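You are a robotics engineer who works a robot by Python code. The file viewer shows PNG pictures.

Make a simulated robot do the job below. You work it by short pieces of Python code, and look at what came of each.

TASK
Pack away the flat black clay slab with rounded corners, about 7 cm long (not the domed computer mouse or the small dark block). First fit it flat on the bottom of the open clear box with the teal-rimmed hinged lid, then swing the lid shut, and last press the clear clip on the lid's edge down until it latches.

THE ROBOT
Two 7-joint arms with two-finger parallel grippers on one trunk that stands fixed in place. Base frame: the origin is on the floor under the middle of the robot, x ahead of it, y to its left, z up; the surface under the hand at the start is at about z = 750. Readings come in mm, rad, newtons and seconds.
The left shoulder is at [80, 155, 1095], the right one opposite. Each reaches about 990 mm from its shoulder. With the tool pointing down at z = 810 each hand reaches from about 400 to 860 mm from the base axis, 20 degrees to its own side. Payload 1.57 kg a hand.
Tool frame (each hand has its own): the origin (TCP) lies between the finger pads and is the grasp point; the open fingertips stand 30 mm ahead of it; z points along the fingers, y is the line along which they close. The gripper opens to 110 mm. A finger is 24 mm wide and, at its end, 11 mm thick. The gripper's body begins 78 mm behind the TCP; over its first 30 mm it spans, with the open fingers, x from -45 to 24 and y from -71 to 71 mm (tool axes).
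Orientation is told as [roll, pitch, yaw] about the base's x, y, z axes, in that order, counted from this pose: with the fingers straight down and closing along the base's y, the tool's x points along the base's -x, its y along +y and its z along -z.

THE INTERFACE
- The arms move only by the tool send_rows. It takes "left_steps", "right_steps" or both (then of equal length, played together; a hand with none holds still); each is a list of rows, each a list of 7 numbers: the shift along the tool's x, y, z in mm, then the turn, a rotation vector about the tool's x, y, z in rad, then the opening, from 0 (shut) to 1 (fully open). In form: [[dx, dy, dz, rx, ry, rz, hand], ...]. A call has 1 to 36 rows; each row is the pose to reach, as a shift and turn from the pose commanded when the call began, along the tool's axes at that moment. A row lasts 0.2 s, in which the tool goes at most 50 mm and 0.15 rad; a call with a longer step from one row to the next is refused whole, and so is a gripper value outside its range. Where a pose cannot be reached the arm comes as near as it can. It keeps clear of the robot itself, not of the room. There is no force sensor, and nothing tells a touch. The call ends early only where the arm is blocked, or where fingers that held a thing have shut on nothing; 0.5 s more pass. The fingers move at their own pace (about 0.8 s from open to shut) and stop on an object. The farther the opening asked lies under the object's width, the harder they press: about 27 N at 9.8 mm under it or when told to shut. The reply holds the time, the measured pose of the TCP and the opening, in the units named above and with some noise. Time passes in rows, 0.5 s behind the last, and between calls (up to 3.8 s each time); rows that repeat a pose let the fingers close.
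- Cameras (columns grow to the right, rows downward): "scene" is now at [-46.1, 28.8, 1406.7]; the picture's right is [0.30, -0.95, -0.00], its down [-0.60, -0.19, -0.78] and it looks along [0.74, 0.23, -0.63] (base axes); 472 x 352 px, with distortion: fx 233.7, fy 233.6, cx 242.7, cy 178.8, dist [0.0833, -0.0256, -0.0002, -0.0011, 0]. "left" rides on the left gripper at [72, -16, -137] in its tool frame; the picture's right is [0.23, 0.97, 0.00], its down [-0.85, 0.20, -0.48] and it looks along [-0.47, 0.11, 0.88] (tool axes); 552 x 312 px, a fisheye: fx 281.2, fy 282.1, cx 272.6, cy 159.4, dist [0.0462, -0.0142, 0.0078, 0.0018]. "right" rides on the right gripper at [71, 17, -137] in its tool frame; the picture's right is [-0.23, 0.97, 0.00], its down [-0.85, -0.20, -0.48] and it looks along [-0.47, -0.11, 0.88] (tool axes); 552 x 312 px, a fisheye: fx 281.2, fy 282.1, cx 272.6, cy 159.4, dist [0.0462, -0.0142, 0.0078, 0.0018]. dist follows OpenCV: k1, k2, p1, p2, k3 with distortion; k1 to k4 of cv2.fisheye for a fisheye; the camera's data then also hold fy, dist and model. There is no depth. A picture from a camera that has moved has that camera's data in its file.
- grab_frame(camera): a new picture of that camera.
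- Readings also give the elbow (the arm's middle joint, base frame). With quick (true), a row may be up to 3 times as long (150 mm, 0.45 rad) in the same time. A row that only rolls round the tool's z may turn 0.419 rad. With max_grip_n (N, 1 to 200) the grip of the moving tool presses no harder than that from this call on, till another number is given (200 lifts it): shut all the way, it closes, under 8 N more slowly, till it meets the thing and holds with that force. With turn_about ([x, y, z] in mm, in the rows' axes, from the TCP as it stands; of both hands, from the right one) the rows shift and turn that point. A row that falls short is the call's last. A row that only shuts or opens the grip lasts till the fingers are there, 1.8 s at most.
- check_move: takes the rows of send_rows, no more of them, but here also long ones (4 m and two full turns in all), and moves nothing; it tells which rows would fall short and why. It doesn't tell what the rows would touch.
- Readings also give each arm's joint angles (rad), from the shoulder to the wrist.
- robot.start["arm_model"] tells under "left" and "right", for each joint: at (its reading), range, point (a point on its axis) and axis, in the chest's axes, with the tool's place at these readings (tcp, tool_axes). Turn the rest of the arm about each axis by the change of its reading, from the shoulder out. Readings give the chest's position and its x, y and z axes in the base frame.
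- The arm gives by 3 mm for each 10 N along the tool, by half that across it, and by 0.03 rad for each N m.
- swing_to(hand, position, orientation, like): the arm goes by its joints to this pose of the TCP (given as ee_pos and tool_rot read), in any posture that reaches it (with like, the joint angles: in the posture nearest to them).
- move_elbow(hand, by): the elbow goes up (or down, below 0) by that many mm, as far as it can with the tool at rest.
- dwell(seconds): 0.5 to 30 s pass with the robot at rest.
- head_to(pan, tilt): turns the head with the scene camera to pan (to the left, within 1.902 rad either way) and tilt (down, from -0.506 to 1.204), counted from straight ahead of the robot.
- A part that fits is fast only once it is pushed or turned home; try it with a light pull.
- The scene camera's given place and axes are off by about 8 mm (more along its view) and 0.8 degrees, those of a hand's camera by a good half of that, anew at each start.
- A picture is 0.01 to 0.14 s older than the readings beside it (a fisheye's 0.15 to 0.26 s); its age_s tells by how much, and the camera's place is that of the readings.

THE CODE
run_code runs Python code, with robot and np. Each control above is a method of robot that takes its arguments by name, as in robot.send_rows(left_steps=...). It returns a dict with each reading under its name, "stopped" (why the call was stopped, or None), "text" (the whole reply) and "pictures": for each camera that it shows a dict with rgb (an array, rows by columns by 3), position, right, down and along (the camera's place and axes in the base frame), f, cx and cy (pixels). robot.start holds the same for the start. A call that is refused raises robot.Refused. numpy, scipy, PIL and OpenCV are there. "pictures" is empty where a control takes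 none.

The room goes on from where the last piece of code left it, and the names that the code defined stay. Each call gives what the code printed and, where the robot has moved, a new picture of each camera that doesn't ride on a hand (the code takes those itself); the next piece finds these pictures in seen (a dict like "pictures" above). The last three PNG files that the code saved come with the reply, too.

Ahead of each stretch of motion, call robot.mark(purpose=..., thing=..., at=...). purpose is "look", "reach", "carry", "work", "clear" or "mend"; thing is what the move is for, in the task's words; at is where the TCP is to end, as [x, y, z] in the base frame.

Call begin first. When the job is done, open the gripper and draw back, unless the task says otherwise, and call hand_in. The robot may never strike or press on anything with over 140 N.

Request:
begin()

```text
The code runs in /workdir/runs/start0.
time: 0.0
left_ee_pos: [568.3, 368.7, 1094.3]
left_tool_rot: [0.002, 0.001, 0.001]
left_width: 109.6
left_joint angles: [0.311, 0.358, -0.037, 1.55, -0.148, 1.182, -0.293]
left_elbow: [243.0, 266.2, 1436.4]
right_ee_pos: [495.4, -132.1, 1099.1]
right_tool_rot: [0.0, 0.003, 0.001]
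right_width: 110.1
right_joint angles: [-0.131, 0.147, 0.021, 1.944, -0.183, 1.08, 0.241]
right_elbow: [174.2, -203.3, 1476.1]
chest position: [82.0, -1.0, 1095.2]
chest axes: [[1.0, -0.0002, -0.0029], [0.0002, 1.0, -0.0005], [0.0029, 0.0005, 1.0]]
head pan, tilt: [0.304, 0.675]
at 0 s; pictures: scene
```

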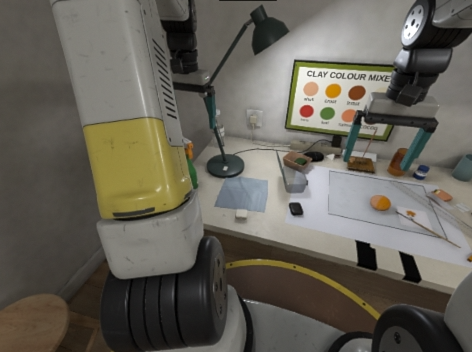

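```python
from PIL import Image
import cv2
def save(p,name,s=3,crop=None):
    im=Image.fromarray(p['rgb'])
    if crop: im=im.crop(crop)
    im=im.resize((int(im.width*s),int(im.height*s)),Image.LANCZOS); im.save(name)
print(robot.start.keys())
print(robot.start['arm_model'])
P={}
for c in ['scene','left','right']:
    r=robot.grab_frame(camera=c)
    P[c]=r['pictures'][c]
    print({k:v for k,v in P[c].items() if k!='rgb'})
    save(P[c],c+'.png')
print(r['text'])
```

```text
dict_keys(['stopped', 'text', 'time', 'left_ee_pos', 'left_tool_rot', 'left_width', 'left_joint angles', 'left_elbow', 'right_ee_pos', 'right_tool_rot', 'right_width', 'right_joint angles', 'right_elbow', 'chest position', 'chest axes', 'head pan, tilt', 'pictures', 'arm_model'])
{'left': {'at': [0.31067, 0.35832, -0.03718, 1.54915, -0.14783, 1.18194, -0.29322], 'range': [[-2.25147, 2.25147], [-1.46608, 2.05949], [-2.56563, 2.56563], [0.03491, 2.56563], [-2.86234, 2.86234], [-2.00713, 2.00713], [-3.00197, 3.00197]], 'point': [[-2.8, 130.6, -147.7], [-3.2, 154.5, 0.4], [35.8, 184.4, 107.3], [160.7, 264.4, 341.5], [271.5, 303.8, 335.2], [481.4, 367.0, 246.5], [481.8, 367.0, 176.5]], 'axis': [[-0.0029, 0.1588, 0.9873], [-0.3053, 0.94, -0.1521], [-0.3313, -0.2546, -0.9085], [-0.3384, 0.9309, -0.1375], [-0.8877, -0.2673, 0.3747], [-0.2887, 0.9574, -0.0009], [-0.0048, -0.0005, 1.0]], 'slides': [False, False, False, False, False, False, False], 'tcp': [482.6, 367.1, 3.5], 'tool_axes': [[-1.0, 0.0003, -0.0048], [0.0003, 1.0, 0.0005], [0.0048, 0.0005, -1.0]]}, 'right': {'at': [-0.13038, 0.14661, 0.02112, 1.94447, -0.18343, 1.07984, 0.24016], 'range': [[-2.25147, 2.25147], [-1.46608, 2.05949], [-2.56563, 2.56563], [0.03491, 2.56563], [-2.86234, 2.86234], [-2.00713, 2.00713], [-3.00197, 3.00197]], 'point':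 [[-2.8, -131.6, -147.8], [-3.2, -155.5, 0.3], [13.5, -171.9, 115.6], [90.2, -203.6, 380.1], [204.6, -182.8, 361.6], [407.8, -133.1, 251.1], [408.1, -133.1, 181.1]], 'axis': [[0.0029, 0.1598, -0.9871], [-0.1304, 0.9788, 0.158], [0.142, -0.1393, 0.98], [-0.1511, 0.9754, 0.1606], [0.8589, 0.21, -0.4672], [-0.2378, 0.9713, -0.0007], [0.0048, 0.0004, -1.0]], 'slides': [False, False, False, False, False, False, False], 'tcp': [408.9, -133.0, 8.1], 'tool_axes': [[-1.0, 0.0001, -0.0048], [0.0001, 1.0, 0.0004], [0.0048, 0.0004, -1.0]]}}
{'position': array([ -46.1,   28.8, 1406.7]), 'right': array([ 2.993e-01, -9.542e-01, -4.000e-04]), 'down': array([-0.599 , -0.1875, -0.7785]), 'along': array([ 0.7427,  0.2332, -0.6277]), 'f': 233.7, 'cx': 242.7, 'cy': 178.8, 'fy': 233.6, 'dist': array([ 0.0833, -0.0256, -0.0002, -0.0011,  0.    ]), 'model': 'radial', 'age_s': 0.043}
{'position': array([ 497.4,  351.1, 1230.4]), 'right': array([-0.2244,  0.9745, -0.0016]), 'down': array([0.8554, 0.1978, 0.4787]), 'along': array([ 0.4668,  0.1061, -0.8779]), 'f': 281.2, 'cx': 272.6, 'cy': 159.4, 'fy': 282.1, 'dist': array([ 0.0462, -0.0142,  0.0078,  0.0018]), 'model': 'fisheye', 'age_s': 0.178}
{'position': array([ 424.2, -114.7, 1237.4]), 'right': array([ 0.2251,  0.9744, -0.0014]), 'down': array([ 0.8562, -0.1971,  0.4775]), 'along': array([ 0.465 , -0.1087, -0.8786]), 'f': 281.2, 'cx': 272.6, 'cy': 159.4, 'fy': 282.1, 'dist': array([ 0.0462, -0.0142,  0.0078,  0.0018]), 'model': 'fisheye', 'age_s': 0.177}
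taken
at 0 s; pictures: scene.png, left.png, right.png
```

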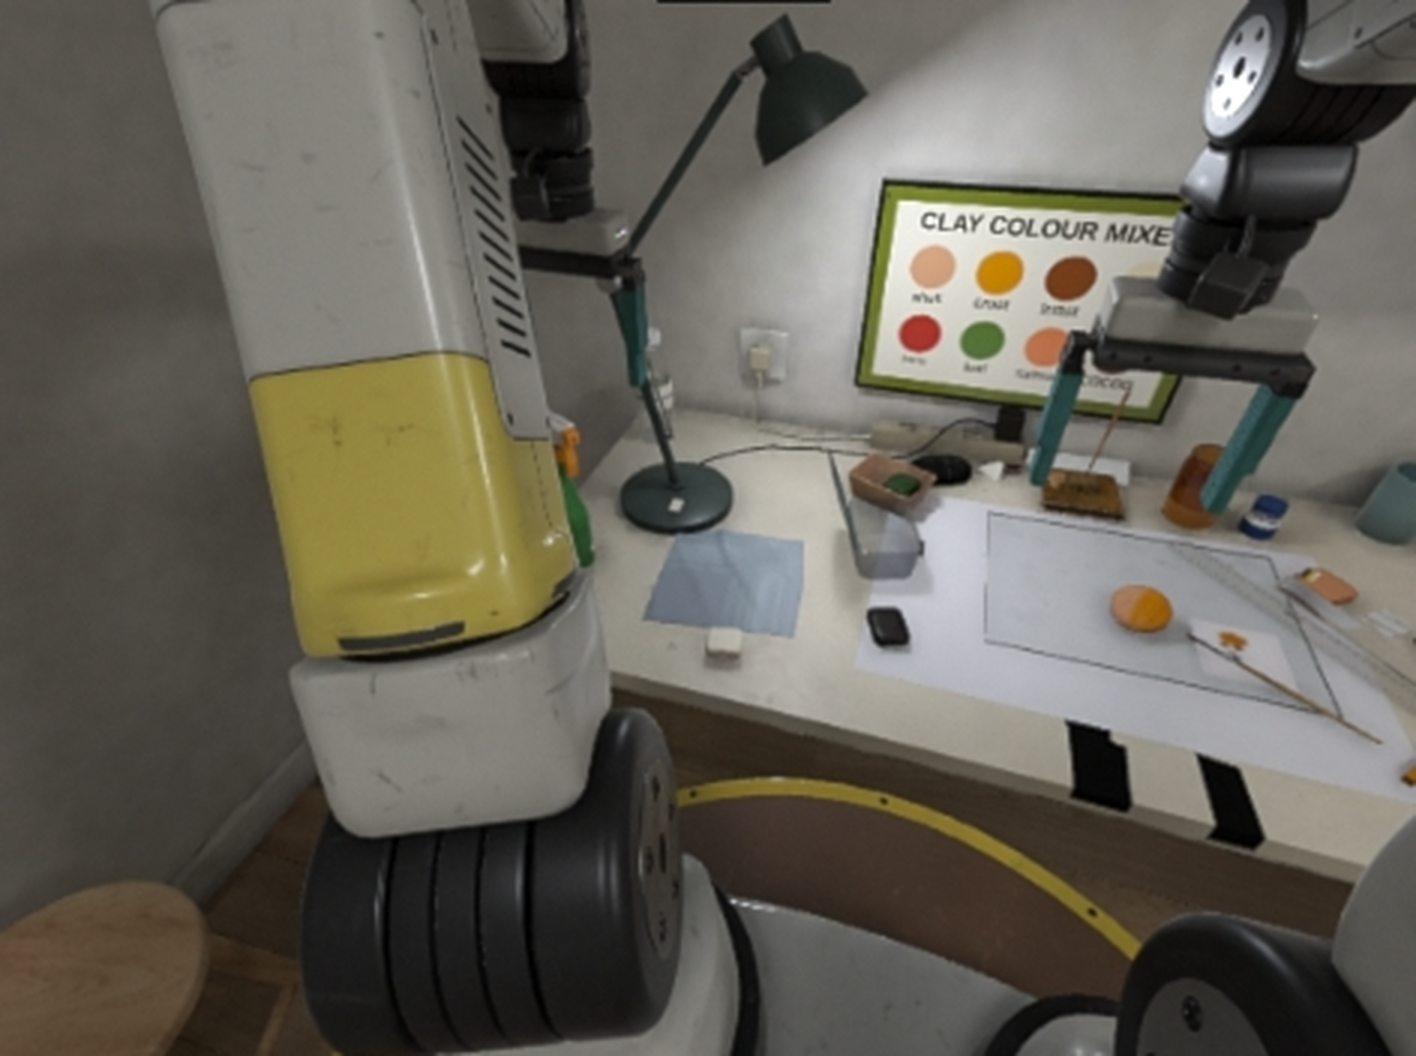

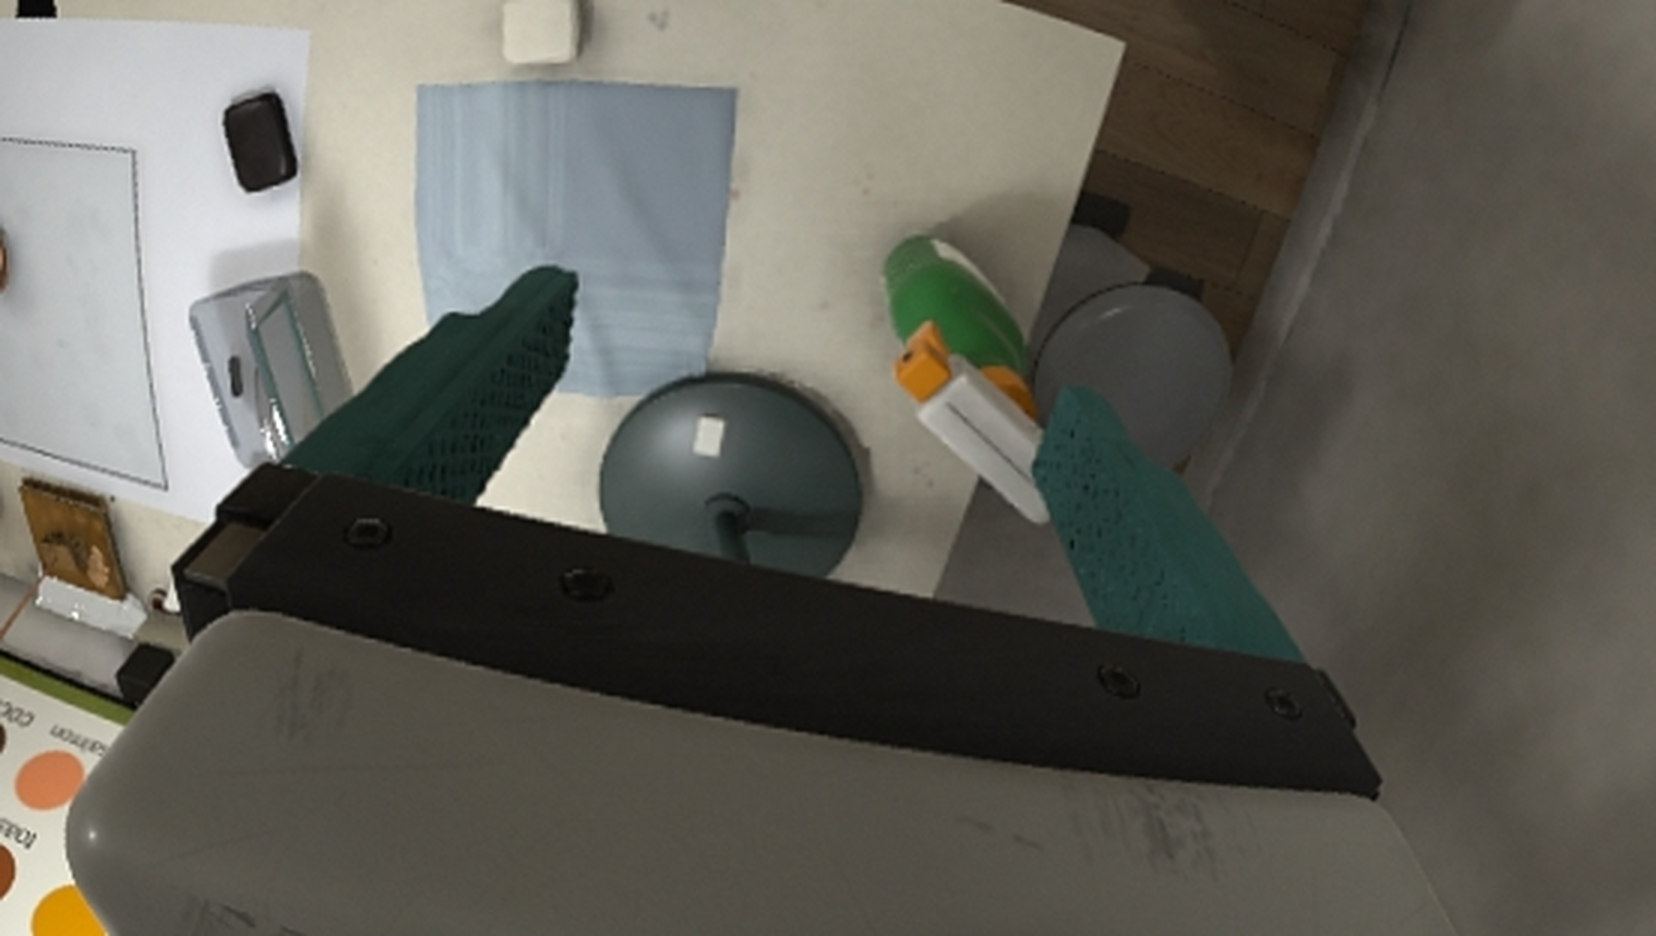

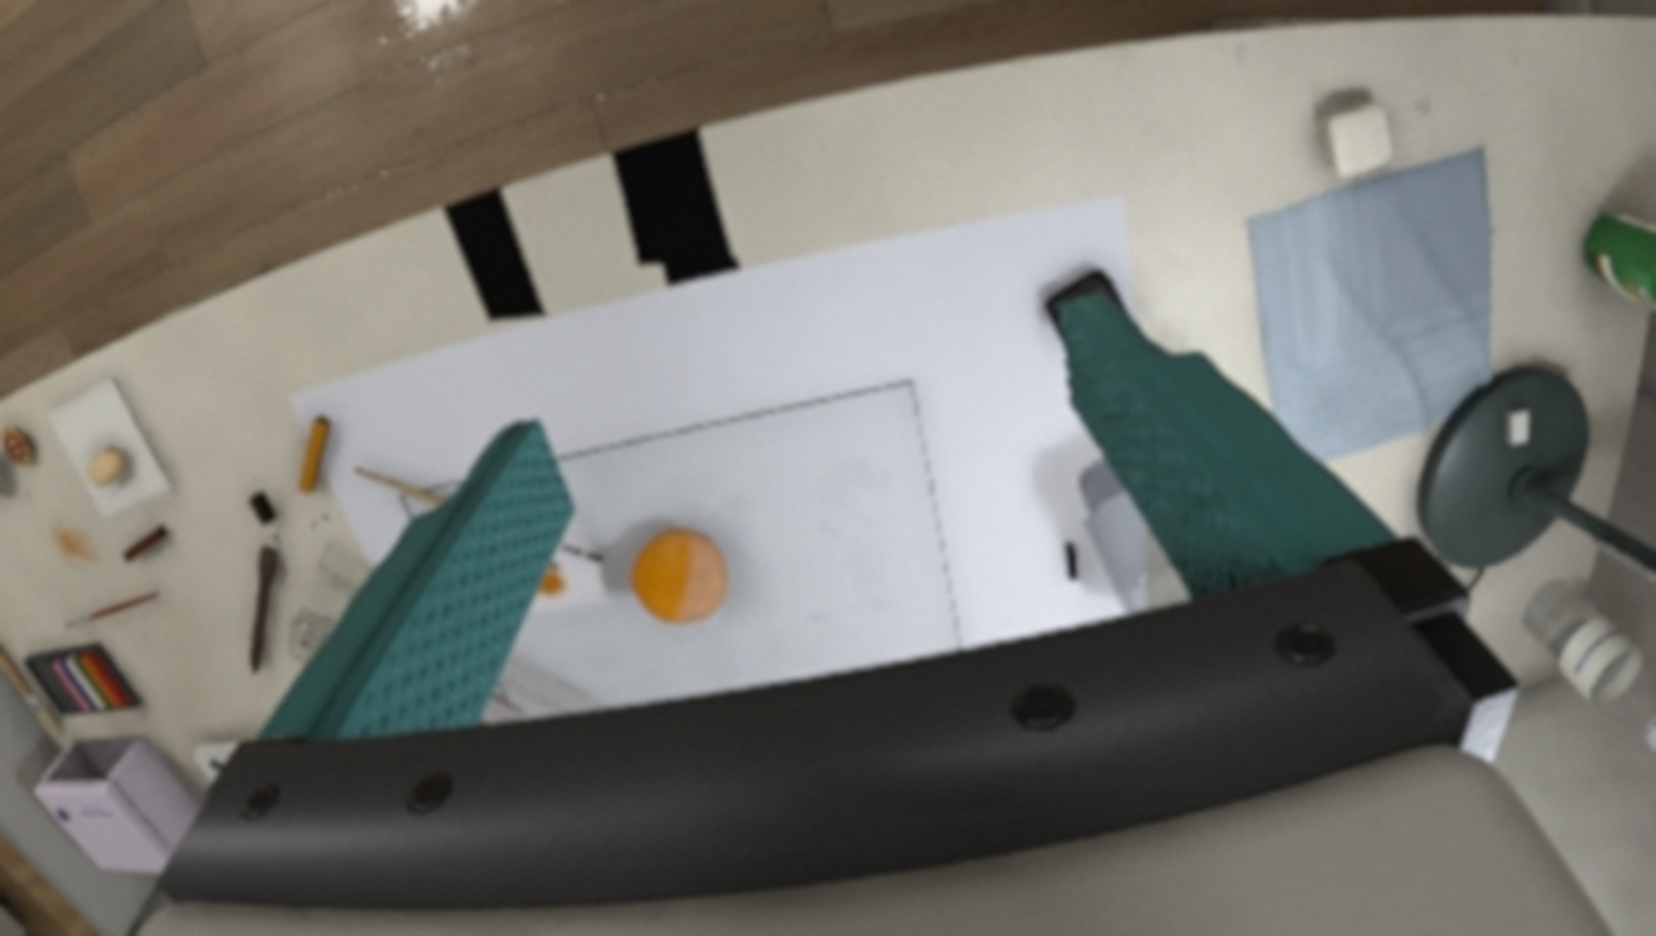

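```python
def grab(c,n=6):
    ps=[robot.grab_frame(camera=c)['pictures'][c] for _ in range(n)]
    p=dict(ps[-1]); p['rgb']=np.mean([q['rgb'].astype(float) for q in ps],0).round().astype(np.uint8)
    for k in ['position','right','down','along']: p[k]=np.mean([q[k] for q in ps],0)
    return p
def K(p): return np.array([[p['f'],0,p['cx']],[0,p['fy'],p['cy']],[0,0,1.]])
def Rc(p): return np.array([p['right'],p['down'],p['along']]).T
def ray(p,u,v):
    pt=np.array([[[u,v]]],float)
    if p['model']=='fisheye': x=cv2.fisheye.undistortPoints(pt,K(p),np.array(p['dist'],float))[0,0]
    else: x=cv2.undistortPoints(pt,K(p),np.array(p['dist'],float))[0,0]
    d=Rc(p)@np.array([x[0],x[1],1]); return d/np.linalg.norm(d)
def onz(p,u,v,z):
    d=ray(p,u,v); o=np.array(p['position']); return o+d*(z-o[2])/d[2]
def proj(p,X):
    X=np.atleast_2d(np.array(X,float)); c=(X-p['position'])@Rc(p)
    if p['model']=='fisheye': return cv2.fisheye.projectPoints(c[None],np.zeros(3),np.zeros(3),K(p),np.array(p['dist'],float))[0].reshape(-1,2)
    return cv2.projectPoints(c,np.zeros(3),np.zeros(3),K(p),np.array(p['dist'],float))[0].reshape(-1,2)
def tri(obs):
    A=np.zeros((3,3));b=np.zeros(3)
    for p,u,v in obs:
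        d=ray(p,u,v);M=np.eye(3)-np.outer(d,d);A+=M;b+=M@p['position']
    X=np.linalg.solve(A,b)
    return X,[np.round(proj(p,X)[0]-[u,v],1) for p,u,v in obs]
from PIL import ImageDraw
def zoom(p,name,crop,s=10,gamma=1,pts=None,step=10,lines=None):
    a=p['rgb'].astype(float)/255
    a=(a**gamma*255).astype(np.uint8)
    im=Image.fromarray(a).crop(crop); im=im.resize((im.width*s,im.height*s),Image.BICUBIC)
    d=ImageDraw.Draw(im)
    f=lambda u,v:((u-crop[0]+.5)*s,(v-crop[1]+.5)*s)
    for u in range((crop[0]//step+1)*step,crop[2],step):
        x=f(u,0)[0]; d.line([(x,0),(x,8)],fill='red'); d.text((x+2,8),str(u),fill='red')
    for v in range((crop[1]//step+1)*step,crop[3],step):
        y=f(0,v)[1]; d.line([(0,y),(8,y)],fill='red'); d.text((10,y-4),str(v),fill='red')
    if pts is not None:
        for u,v in pts:
            x,y=f(u,v); d.ellipse([x-3,y-3,x+3,y+3],outline='red')
    if lines is not None:
        for L in lines:
            d.line([f(u,v) for u,v in L],fill='red',width=1)
    im.save(name)
np.set_printoptions(precision=3,suppress=True)
P0={c:grab(c) for c in ['scene','left','right']}
zoom(P0['scene'],'a.png',(260,135,340,225),12)
zoom(P0['left'],'b.png',(45,15,145,175),8)
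zoom(P0['right'],'c.png',(325,75,425,220),8)
print(onz(P0['scene'],295.5,208,765),onz(P0['left'],86.5,47,765))
print(robot.grab_frame(camera='scene')['text'])
```

```text
[605.209  24.603 765.   ] [595.023  25.721 765.   ]
taken
at 0 s; pictures: a.png, b.png, c.png
```

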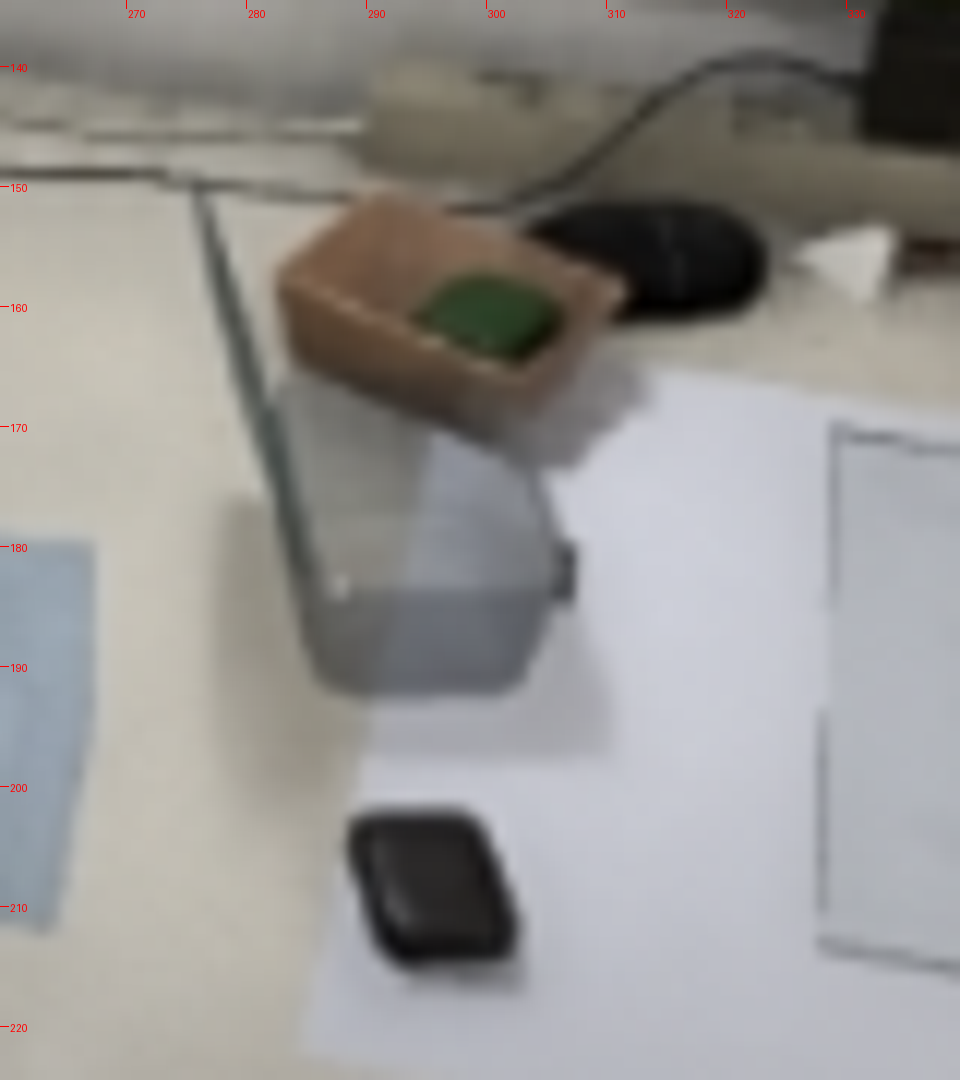

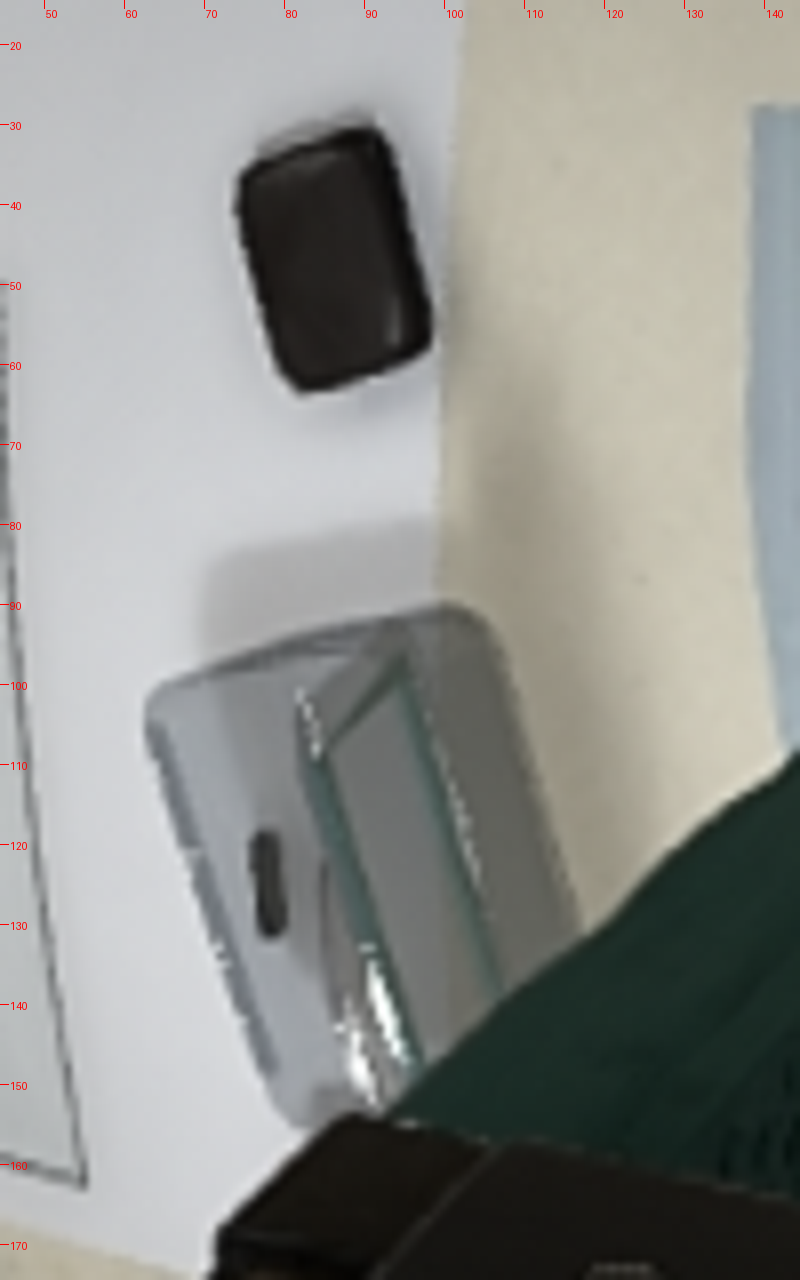

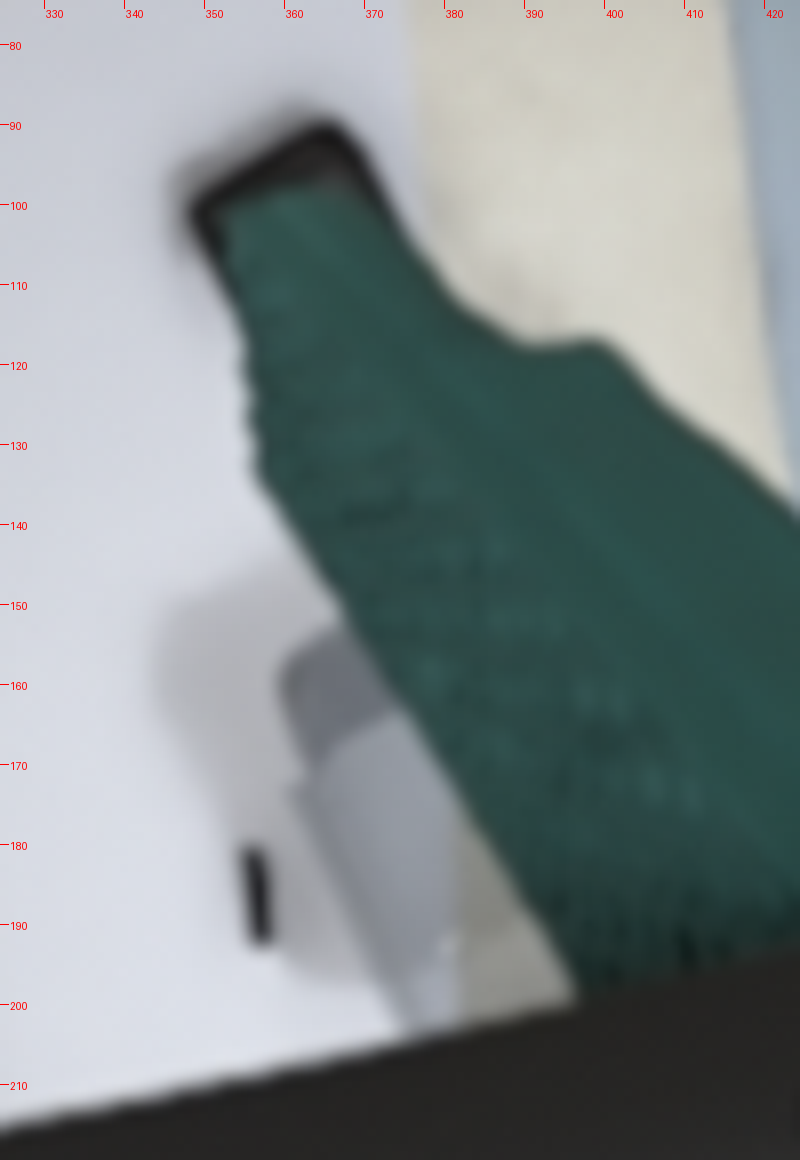

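```python
S,L,R=P0['scene'],P0['left'],P0['right']
t=lambda a:( (a[0]+.5)/3-.5,(a[1]+.5)/3-.5)
C={'cloth1':((795,637),(418,86),(1248,218)),'cloth2':((644,620),(737,87),(1483,147)),'glass1':((986,638),(135,152),(911,381)),'paper':((856,668),(310,31),(1122,198)),'switch':((676,505),(710,436),(1519,427))}
for k,(a,b,c) in C.items():
    print(k,tri([(S,*t(a)),(L,*t(b)),(R,*t(c))]), tri([(L,*t(b)),(R,*t(c))]))
    print('   ',onz(S,*t(a),750),onz(L,*t(b),750),onz(R,*t(c),750))
print('block',tri([(L,78,125),(R,356.5,186.5)]),tri([(L,78,125),(R,356.5,186.5),(S,306.5,182)]))
def ortho(p,name,x0,x1,y0,y1,z,s=3,gamma=1,lines=None,step=20):
    xs=np.arange(x1,x0,-1/s);ys=np.arange(y1,y0,-1/s)
    X,Y=np.meshgrid(xs,ys,indexing='ij')
    uv=proj(p,np.stack([X.ravel(),Y.ravel(),np.full(X.size,z)],1)).reshape(*X.shape,2).astype(np.float32)
    a=cv2.remap(p['rgb'],uv[...,0],uv[...,1],cv2.INTER_CUBIC)
    a=((a/255.)**gamma*255).astype(np.uint8)
    im=Image.fromarray(a);d=ImageDraw.Draw(im)
    for x in range(int(x0//step+1)*step,int(x1),step):
        d.line([(0,(x1-x)*s),(10,(x1-x)*s)],fill='red');d.text((12,(x1-x)*s-5),str(x),fill='red')
        for y in range(int(y0//step+1)*step,int(y1),step):
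            d.ellipse([(y1-y)*s-1,(x1-x)*s-1,(y1-y)*s+1,(x1-x)*s+1],fill='red')
    for y in range(int(y0//step+1)*step,int(y1),step):
        d.line([((y1-y)*s,0),((y1-y)*s,10)],fill='red');d.text(((y1-y)*s-5,12),str(y),fill='red')
    if lines is not None:
        for Ln in lines: d.line([((y1-q[1])*s,(x1-q[0])*s) for q in Ln],fill='yellow')
    im.save(name); return a
ortho(S,'a.png',540,920,-80,180,750)
ortho(L,'b.png',540,920,-80,180,750)
ortho(R,'c.png',540,920,-80,180,750)
```

```text
cloth1 (array([557.946, 127.407, 754.413]), [array([1.1, 0.7]), array([-0.3,  2.9]), array([ 2.2, -2.4])]) (array([558.023, 124.565, 751.086]), [array([-0.9,  2.6]), array([ 0. , -2.6])])
    [564.051 132.958 750.   ] [553.409 125.301 750.   ] [563.228 124.739 750.   ]
cloth2 (array([529.146, 315.565, 756.554]), [array([2.1, 0.4]), array([2. , 2.7]), array([ 2. , -2.7])]) (array([529.844, 310.718, 756.489]), [array([-1. ,  2.5]), array([ 0.2, -2.2])])
    [534.693 327.073 750.   ] [525.77  310.984 750.   ] [535.844 315.961 750.   ]
glass1 (array([620.55 , -96.707, 756.469]), [array([0.8, 1.7]), array([-2.7,  4.1]), array([ 3.2, -2.8])]) (array([ 621.35 , -102.163,  745.927]), [array([-1.2,  3.3]), array([-0.1, -3.9])])
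    [635.296 -95.139 750.   ] [613.066 -94.609 750.   ] [ 627.439 -103.425  750.   ]
paper (array([533.151,  47.067, 751.439]), [array([1.1, 0.8]), array([-1. ,  3.5]), array([ 2.4, -3.1])]) (array([532.942,  44.042, 747.195]), [array([-1.1,  3.2]), array([ 0. , -3.4])])
    [536.948  51.341 750.   ] [526.794  47.545 750.   ] [538.441  42.4   750.   ]
switch (array([723.499, 340.793, 794.659]), [array([2.4, 1. ]), array([1.7, 4.5]), array([ 2.8, -3.4])]) (array([724.835, 335.108, 791.161]), [array([-1.3,  3.6]), array([-0.1, -3.1])])
    [783.75  377.357 750.   ] [738.059 334.895 750.   ] [761.266 378.732 750.   ]
block (array([773.786, -14.637, 752.557]), [array([-1.6,  3.9]), array([-0.2, -4.3])]) (array([770.477,  -7.998, 761.846]), [array([-1.7,  4.8]), array([ 3.9, -3.8]), array([1.8, 1.4])])
at 0 s; pictures: a.png, b.png, c.png
```

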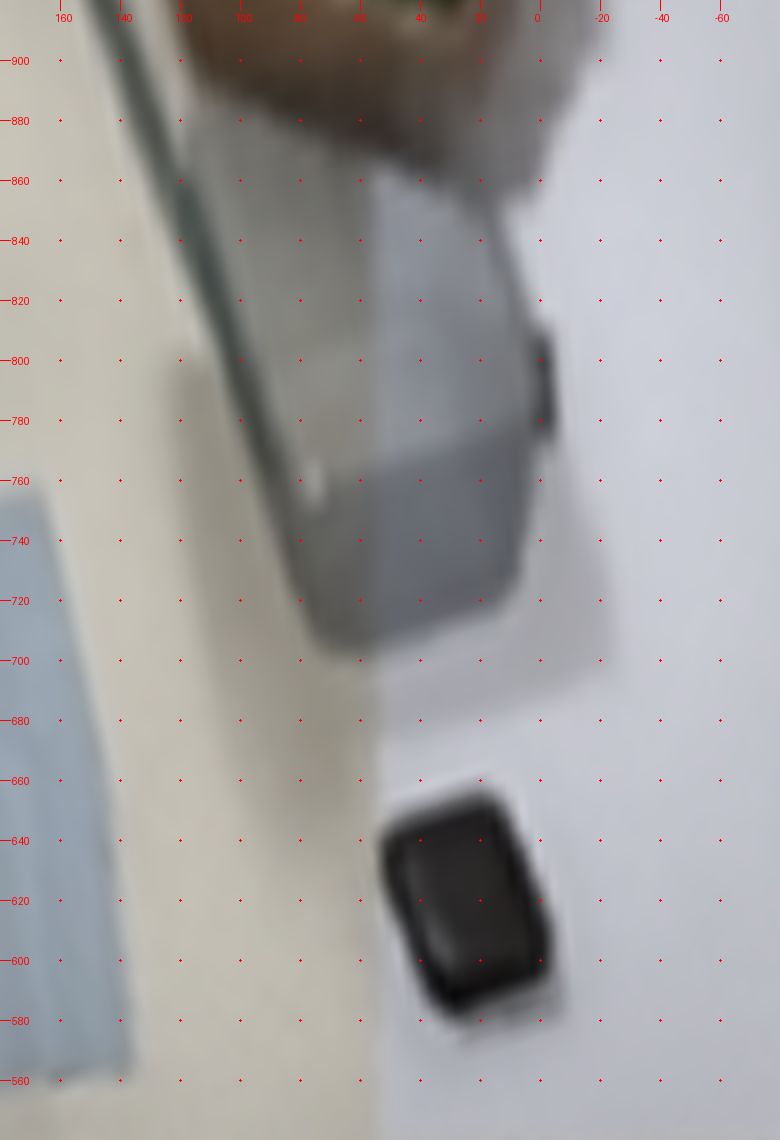

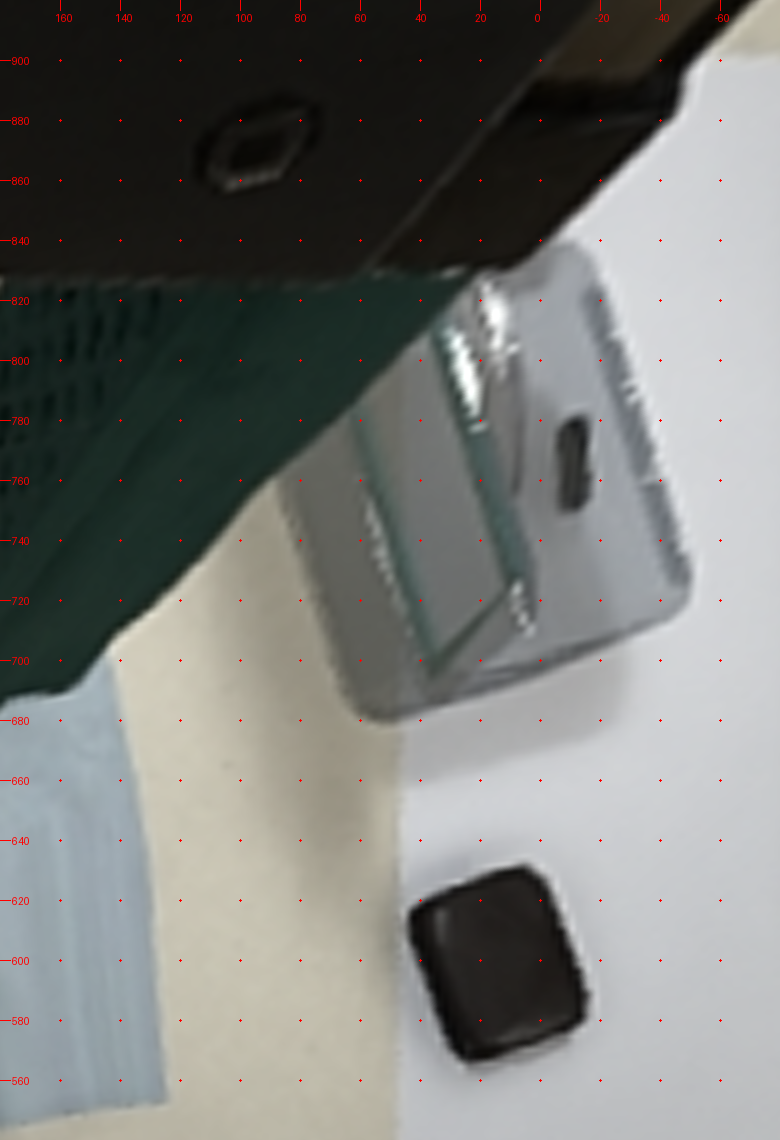

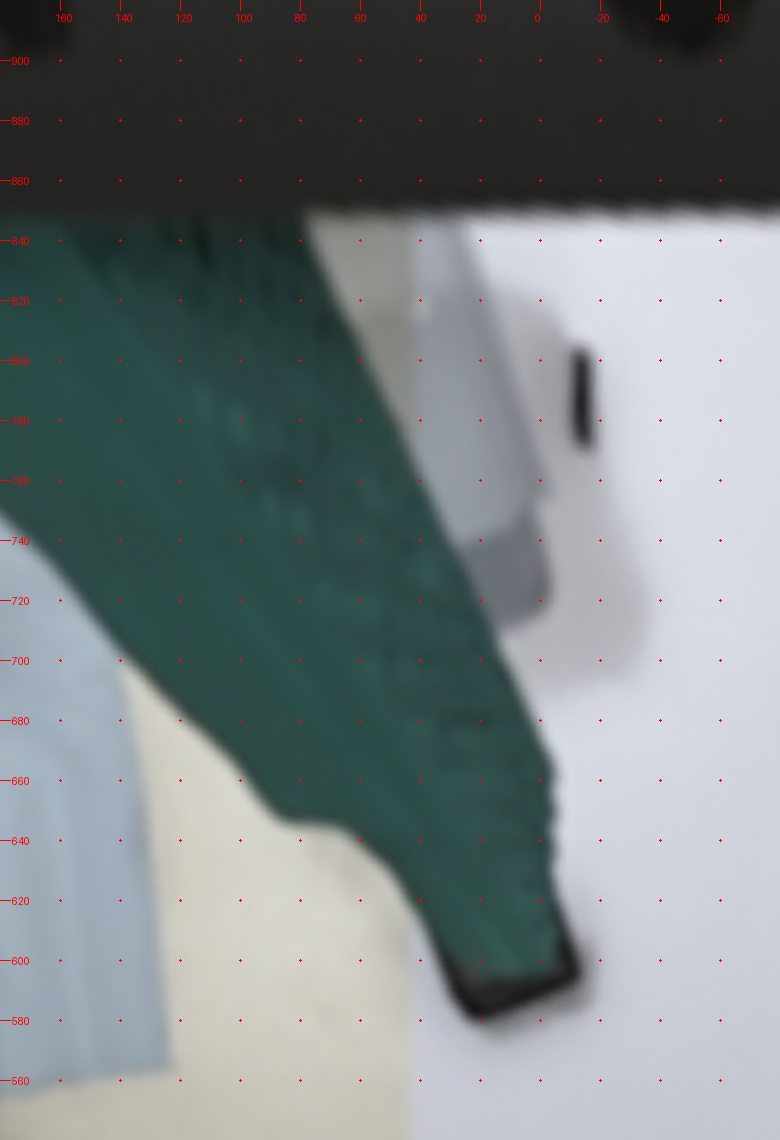

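```python
for nm,a in {'head':(810,120),'headtop':(750,65),'joint':(615,280),'pole':(672,480)}.items():
    d=ray(S,*t(a)); print(nm,[ (S['position']+d*(x-S['position'][0])/d[0]).round() for x in (600,700,800,900,1000)])
print('polebase',tri([(S,*t((675,483))),(L,*t((727,507))),(R,*t((1522,487)))]))
# pole direction from planes
def plane(p,a,b):
    n=np.cross(ray(p,*t(a)),ray(p,*t(b))); return n/np.linalg.norm(n)
n1=plane(S,(673,475),(645,385));n2=plane(L,(727,515),(738,560));n3=plane(R,(1528,489),(1650,556))
print(np.linalg.svd(np.array([n1,n2,n3]))[2][-1])
zoom(S,'a.png',(170,0,340,200),6,gamma=.7)
```

```text
head [array([ 600.,  163., 1306.]), array([ 700.,  184., 1290.]), array([ 800.,  205., 1274.]), array([ 900.,  226., 1259.]), array([1000.,  247., 1243.])]
headtop [array([ 600.,  214., 1340.]), array([ 700.,  243., 1329.]), array([ 800.,  271., 1319.]), array([ 900.,  300., 1308.]), array([1000.,  329., 1298.])]
joint [array([ 600.,  351., 1162.]), array([ 700.,  401., 1124.]), array([ 800.,  450., 1086.]), array([ 900.,  500., 1048.]), array([1000.,  550., 1010.])]
pole [array([600., 303., 932.]), array([700., 346., 858.]), array([800., 388., 785.]), array([900., 431., 711.]), array([1000.,  473.,  638.])]
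polebase (array([774.457, 358.998, 793.663]), [array([2.9, 1.5]), array([1.3, 6.9]), array([ 3.6, -5. ])])
[-0.051  0.206  0.977]
at 0 s; pictures: a.png
```

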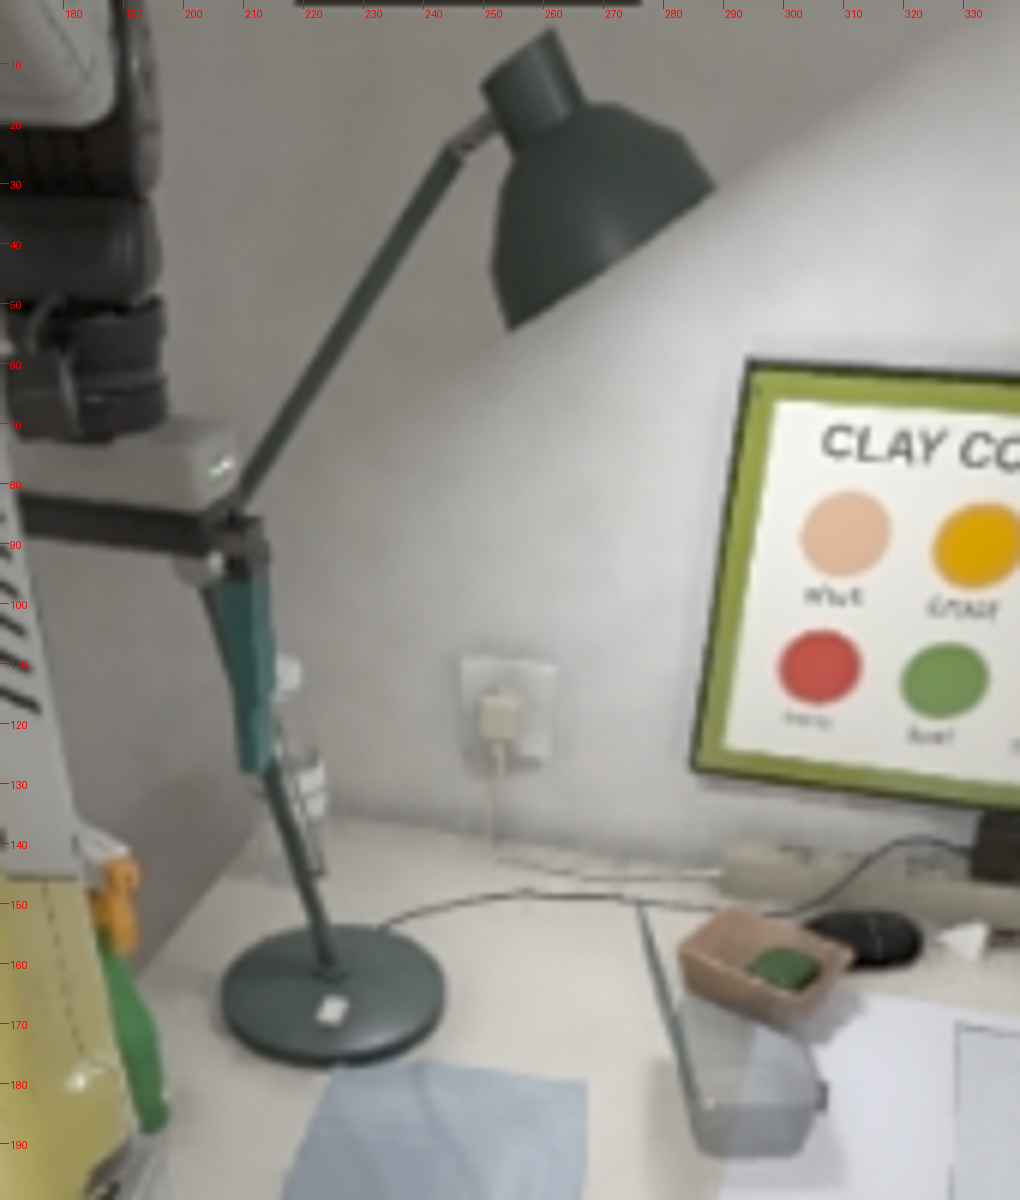

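```python
from scipy.spatial.transform import Rotation as Rot, Slerp
from scipy.interpolate import PchipInterpolator
R0=np.diag([-1.,1,-1])
def Rrpy(rpy): return Rot.from_euler('xyz',rpy).as_matrix()@R0
def rpy_of(Rm): return Rot.from_matrix(Rm@R0.T).as_euler('xyz')
def Ryaw(deg): return Rrpy([0,0,np.radians(deg)])
cmd={h:[np.array(robot.start[h+'_ee_pos'],float),Rrpy([0,0,0]),1.0] for h in ['left','right']}
last=robot.start
def fk(h,q,rd=None):
    rd=rd or robot.start
    m=robot.start['arm_model'][h]; pts=np.array(m['point']+[m['tcp']],float); ax=np.array(m['axis'],float); T=np.array(m['tool_axes'],float).T
    for i in range(7):
        Rm=Rot.from_rotvec(ax[i]/np.linalg.norm(ax[i])*(q[i]-m['at'][i])).as_matrix()
        pts[i+1:]=(pts[i+1:]-pts[i])@Rm.T+pts[i]; ax[i+1:]=ax[i+1:]@Rm.T; T=Rm@T
    A=np.array(rd['chest axes']).T
    return pts@A.T+rd['chest position'],A@T
def rows_of(h,poses):
    p0,Ra,_=cmd[h]
    return [[*map(float,Ra.T@(np.array(p)-p0)),*map(float,Rot.from_matrix(Ra.T@Rm).as_rotvec()),float(np.clip(g,0,1))] for p,Rm,g in poses]
def path(h,wps,v=35,w=0.13,n=None,ease=True,start=None):
    W=[start or cmd[h]]+[[np.array(p,float),Rm,g] for p,Rm,g in wps]
    s=[0]
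    for a,b in zip(W,W[1:]):
        s.append(s[-1]+max(np.linalg.norm(b[0]-a[0])/v,Rot.from_matrix(a[1].T@b[1]).magnitude()/w,.05))
    s=np.array(s)
    fp=PchipInterpolator(s,np.array([a[0] for a in W])); fr=Slerp(s,Rot.from_matrix([a[1] for a in W]))
    N=n or max(1,int(np.ceil(s[-1]+(1 if ease else 0))))
    while True:
        st=np.ones(N)
        if ease and N>2: st[0]=st[-1]=.5
        u=np.minimum(np.cumsum(st)/st.sum()*s[-1],s[-1])
        out=[[fp(x),fr(x).as_matrix(),np.interp(x,s,[a[2] for a in W])] for x in u]
        A=[W[0]]+out
        if all(np.linalg.norm(a[0]-b[0])<49 and Rot.from_matrix(a[1].T@b[1]).magnitude()<.148 for a,b in zip(A,A[1:])): return out
        N+=1
def play(left=None,right=None,**kw):
    global last
    a={}
    if left: a['left_steps']=rows_of('left',left)
    if right: a['right_steps']=rows_of('right',right)
    r=robot.send_rows(**a,**kw); last=r
    for h,ps in (('left',left),('right',right)):
        if ps:
            cmd[h]=[np.array(ps[-1][0],float),ps[-1][1],ps[-1][2]]
            print(h,'cmd',cmd[h][0].round(1),rpy_of(cmd[h][1]),'meas',r[h+'_ee_pos'],r[h+'_tool_rot'],'w',r[h+'_width'],'q',r[h+'_joint angles'],'elbow',r[h+'_elbow'])
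    if r['stopped']: print('STOPPED',r['text'])
    return r
def check(h,poses):
    r=robot.check_move(**{h+'_steps':rows_of(h,poses)}); print(r['text']); return r
check('left',[([600,25,900],Ryaw(110),.85),([600,25,785],Ryaw(110),.85),([600,25,880],Ryaw(110),.85),([760,52,880],Ryaw(109),.85),([760,52,787],Ryaw(109),.85),([760,52,940],Ryaw(109),.85),([725,150,940],Ryaw(109),.85)])
robot.mark(purpose='reach',thing='flat black clay slab',at=[600,25,900])
r=play(left=path('left',[([590,135,975],Ryaw(75),.92)],w=.145))
A1=grab('left')
r=play(left=path('left',[([600,25,900],Ryaw(110),.88)],w=.145))
A2=grab('left')
print(r['text'])
save(A1,'a.png');save(A2,'b.png')
```

```text
every row is in reach
left cmd [590. 135. 975.] [0.    0.    1.309] meas [589.4, 133.6, 976.5] [-0.003, -0.001, 1.306] w 102.8 q [-0.258, 0.511, -0.234, 1.801, -0.061, 0.845, 1.4] elbow [300.8, 157.1, 1421.8]
left cmd [600.  25. 900.] [0.   0.   1.92] meas [598.6, 24.5, 902.1] [-0.002, -0.002, 1.919] w 96.9 q [-0.515, 0.733, -0.354, 1.747, 0.113, 0.731, 2.075] elbow [337.2, 70.1, 1380.3]
time: 5.0
left_ee_pos: [598.6, 24.5, 902.1]
left_tool_rot: [-0.002, -0.002, 1.919]
left_width: 96.9
left_joint angles: [-0.515, 0.733, -0.354, 1.747, 0.113, 0.731, 2.075]
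left_elbow: [337.2, 70.1, 1380.3]
right_ee_pos: [495.8, -133.2, 1100.0]
right_tool_rot: [0.0, 0.003, 0.001]
right_width: 110.1
right_joint angles: [-0.131, 0.147, 0.021, 1.944, -0.183, 1.08, 0.241]
right_elbow: [174.1, -201.9, 1472.4]
left joints allow a turn about the tool's z of: [5.934, -1.396]
chest position: [82.7, -1.1, 1093.3]
chest axes: [[1.0, 0.0, -0.0032], [0.0, 1.0, 0.0004], [0.0032, -0.0004, 1.0]]
head pan, tilt: [0.304, 0.675]
at 5 s; pictures: scene, a.png, b.png
```

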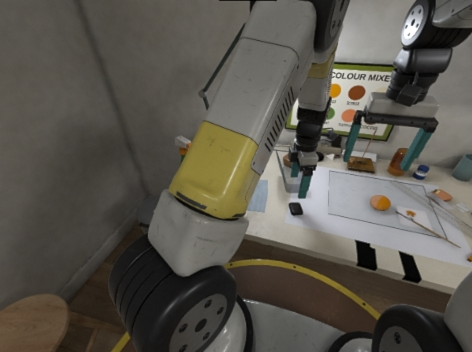

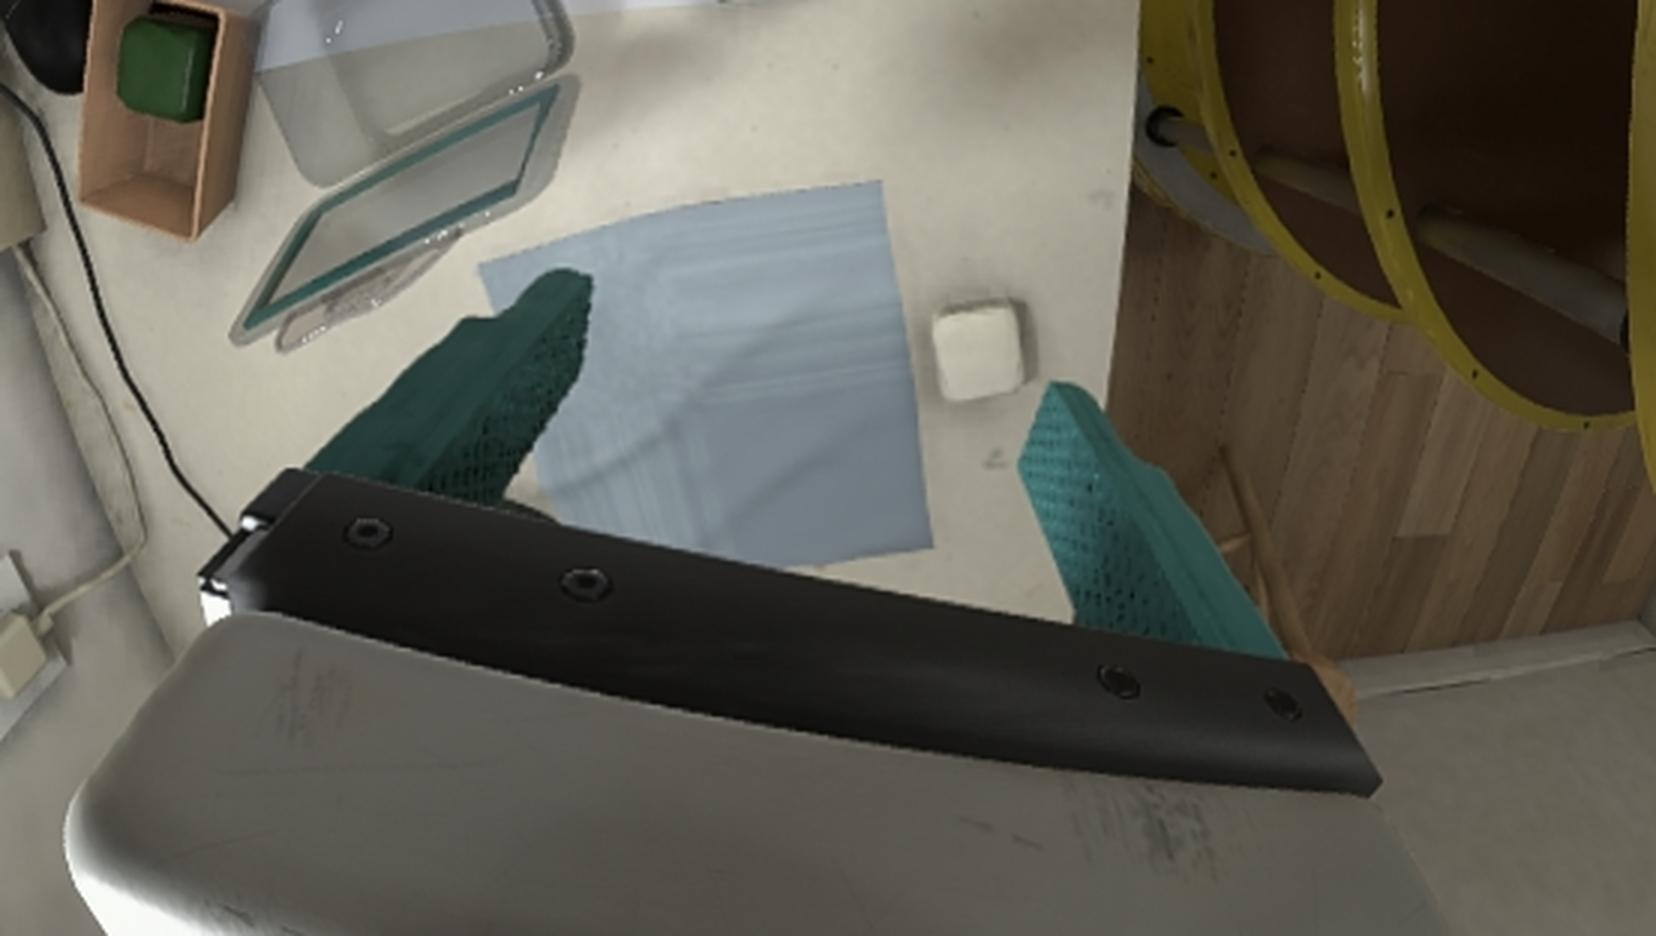

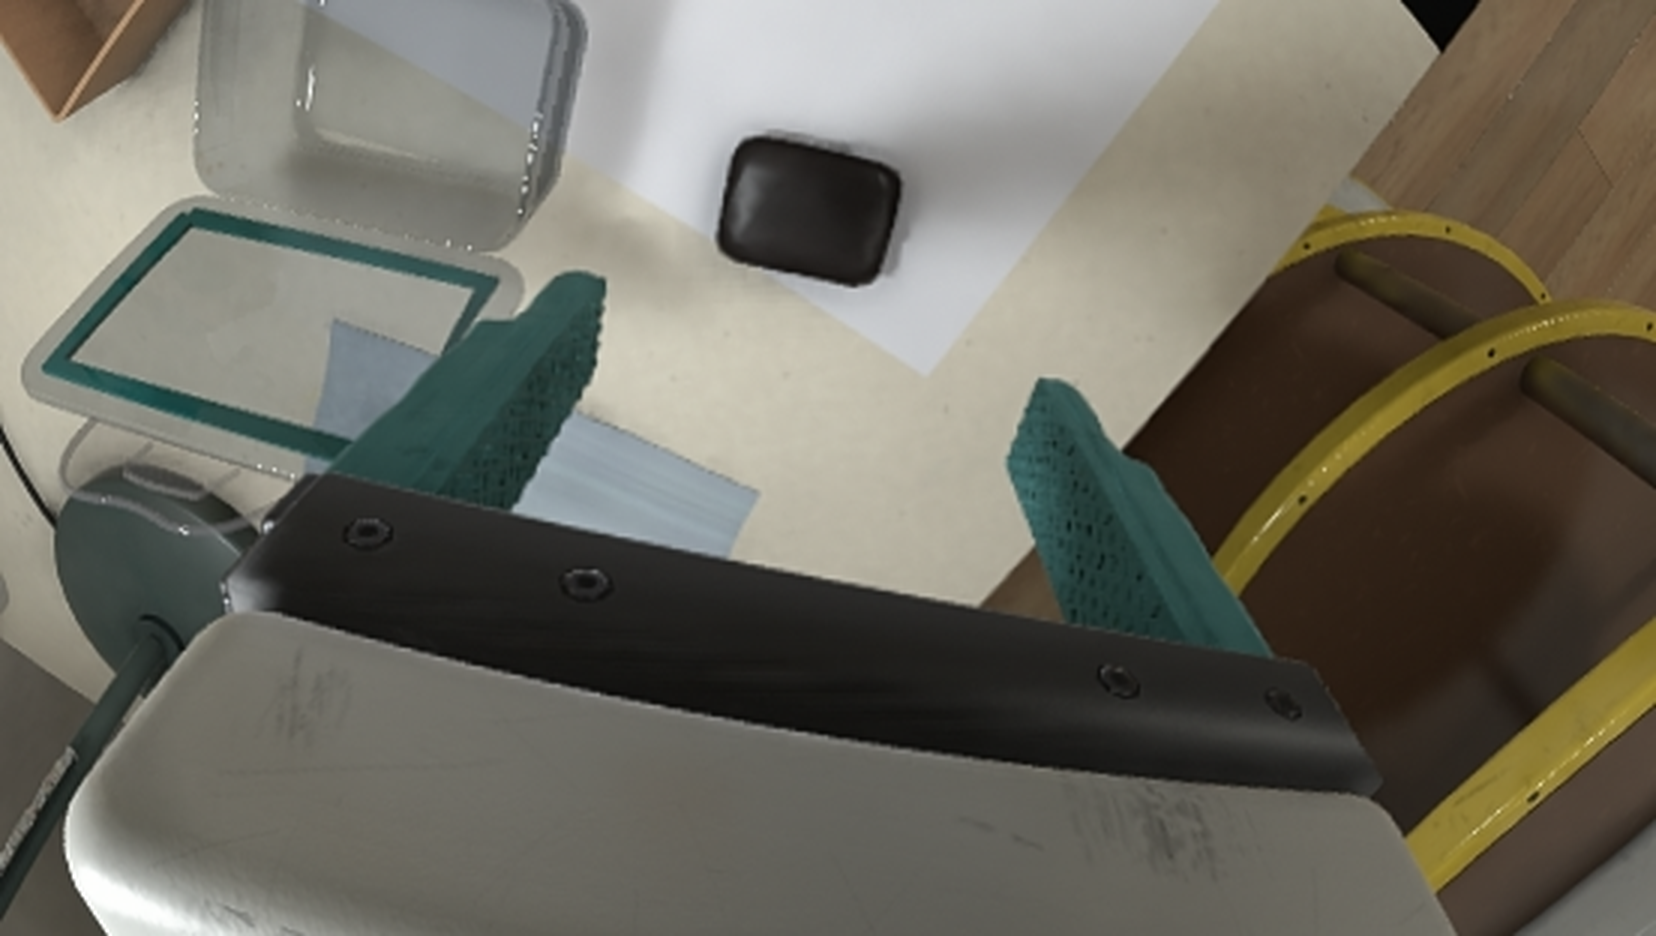

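```python
A2=grab('left',10); R2=grab('right')
zoom(A1,'a.png',(65,0,205,125),10)
zoom(A2,'b.png',(0,0,205,190),7)
save(R2,'c.png')
```

```text
at 5 s; pictures: a.png, b.png, c.png
```

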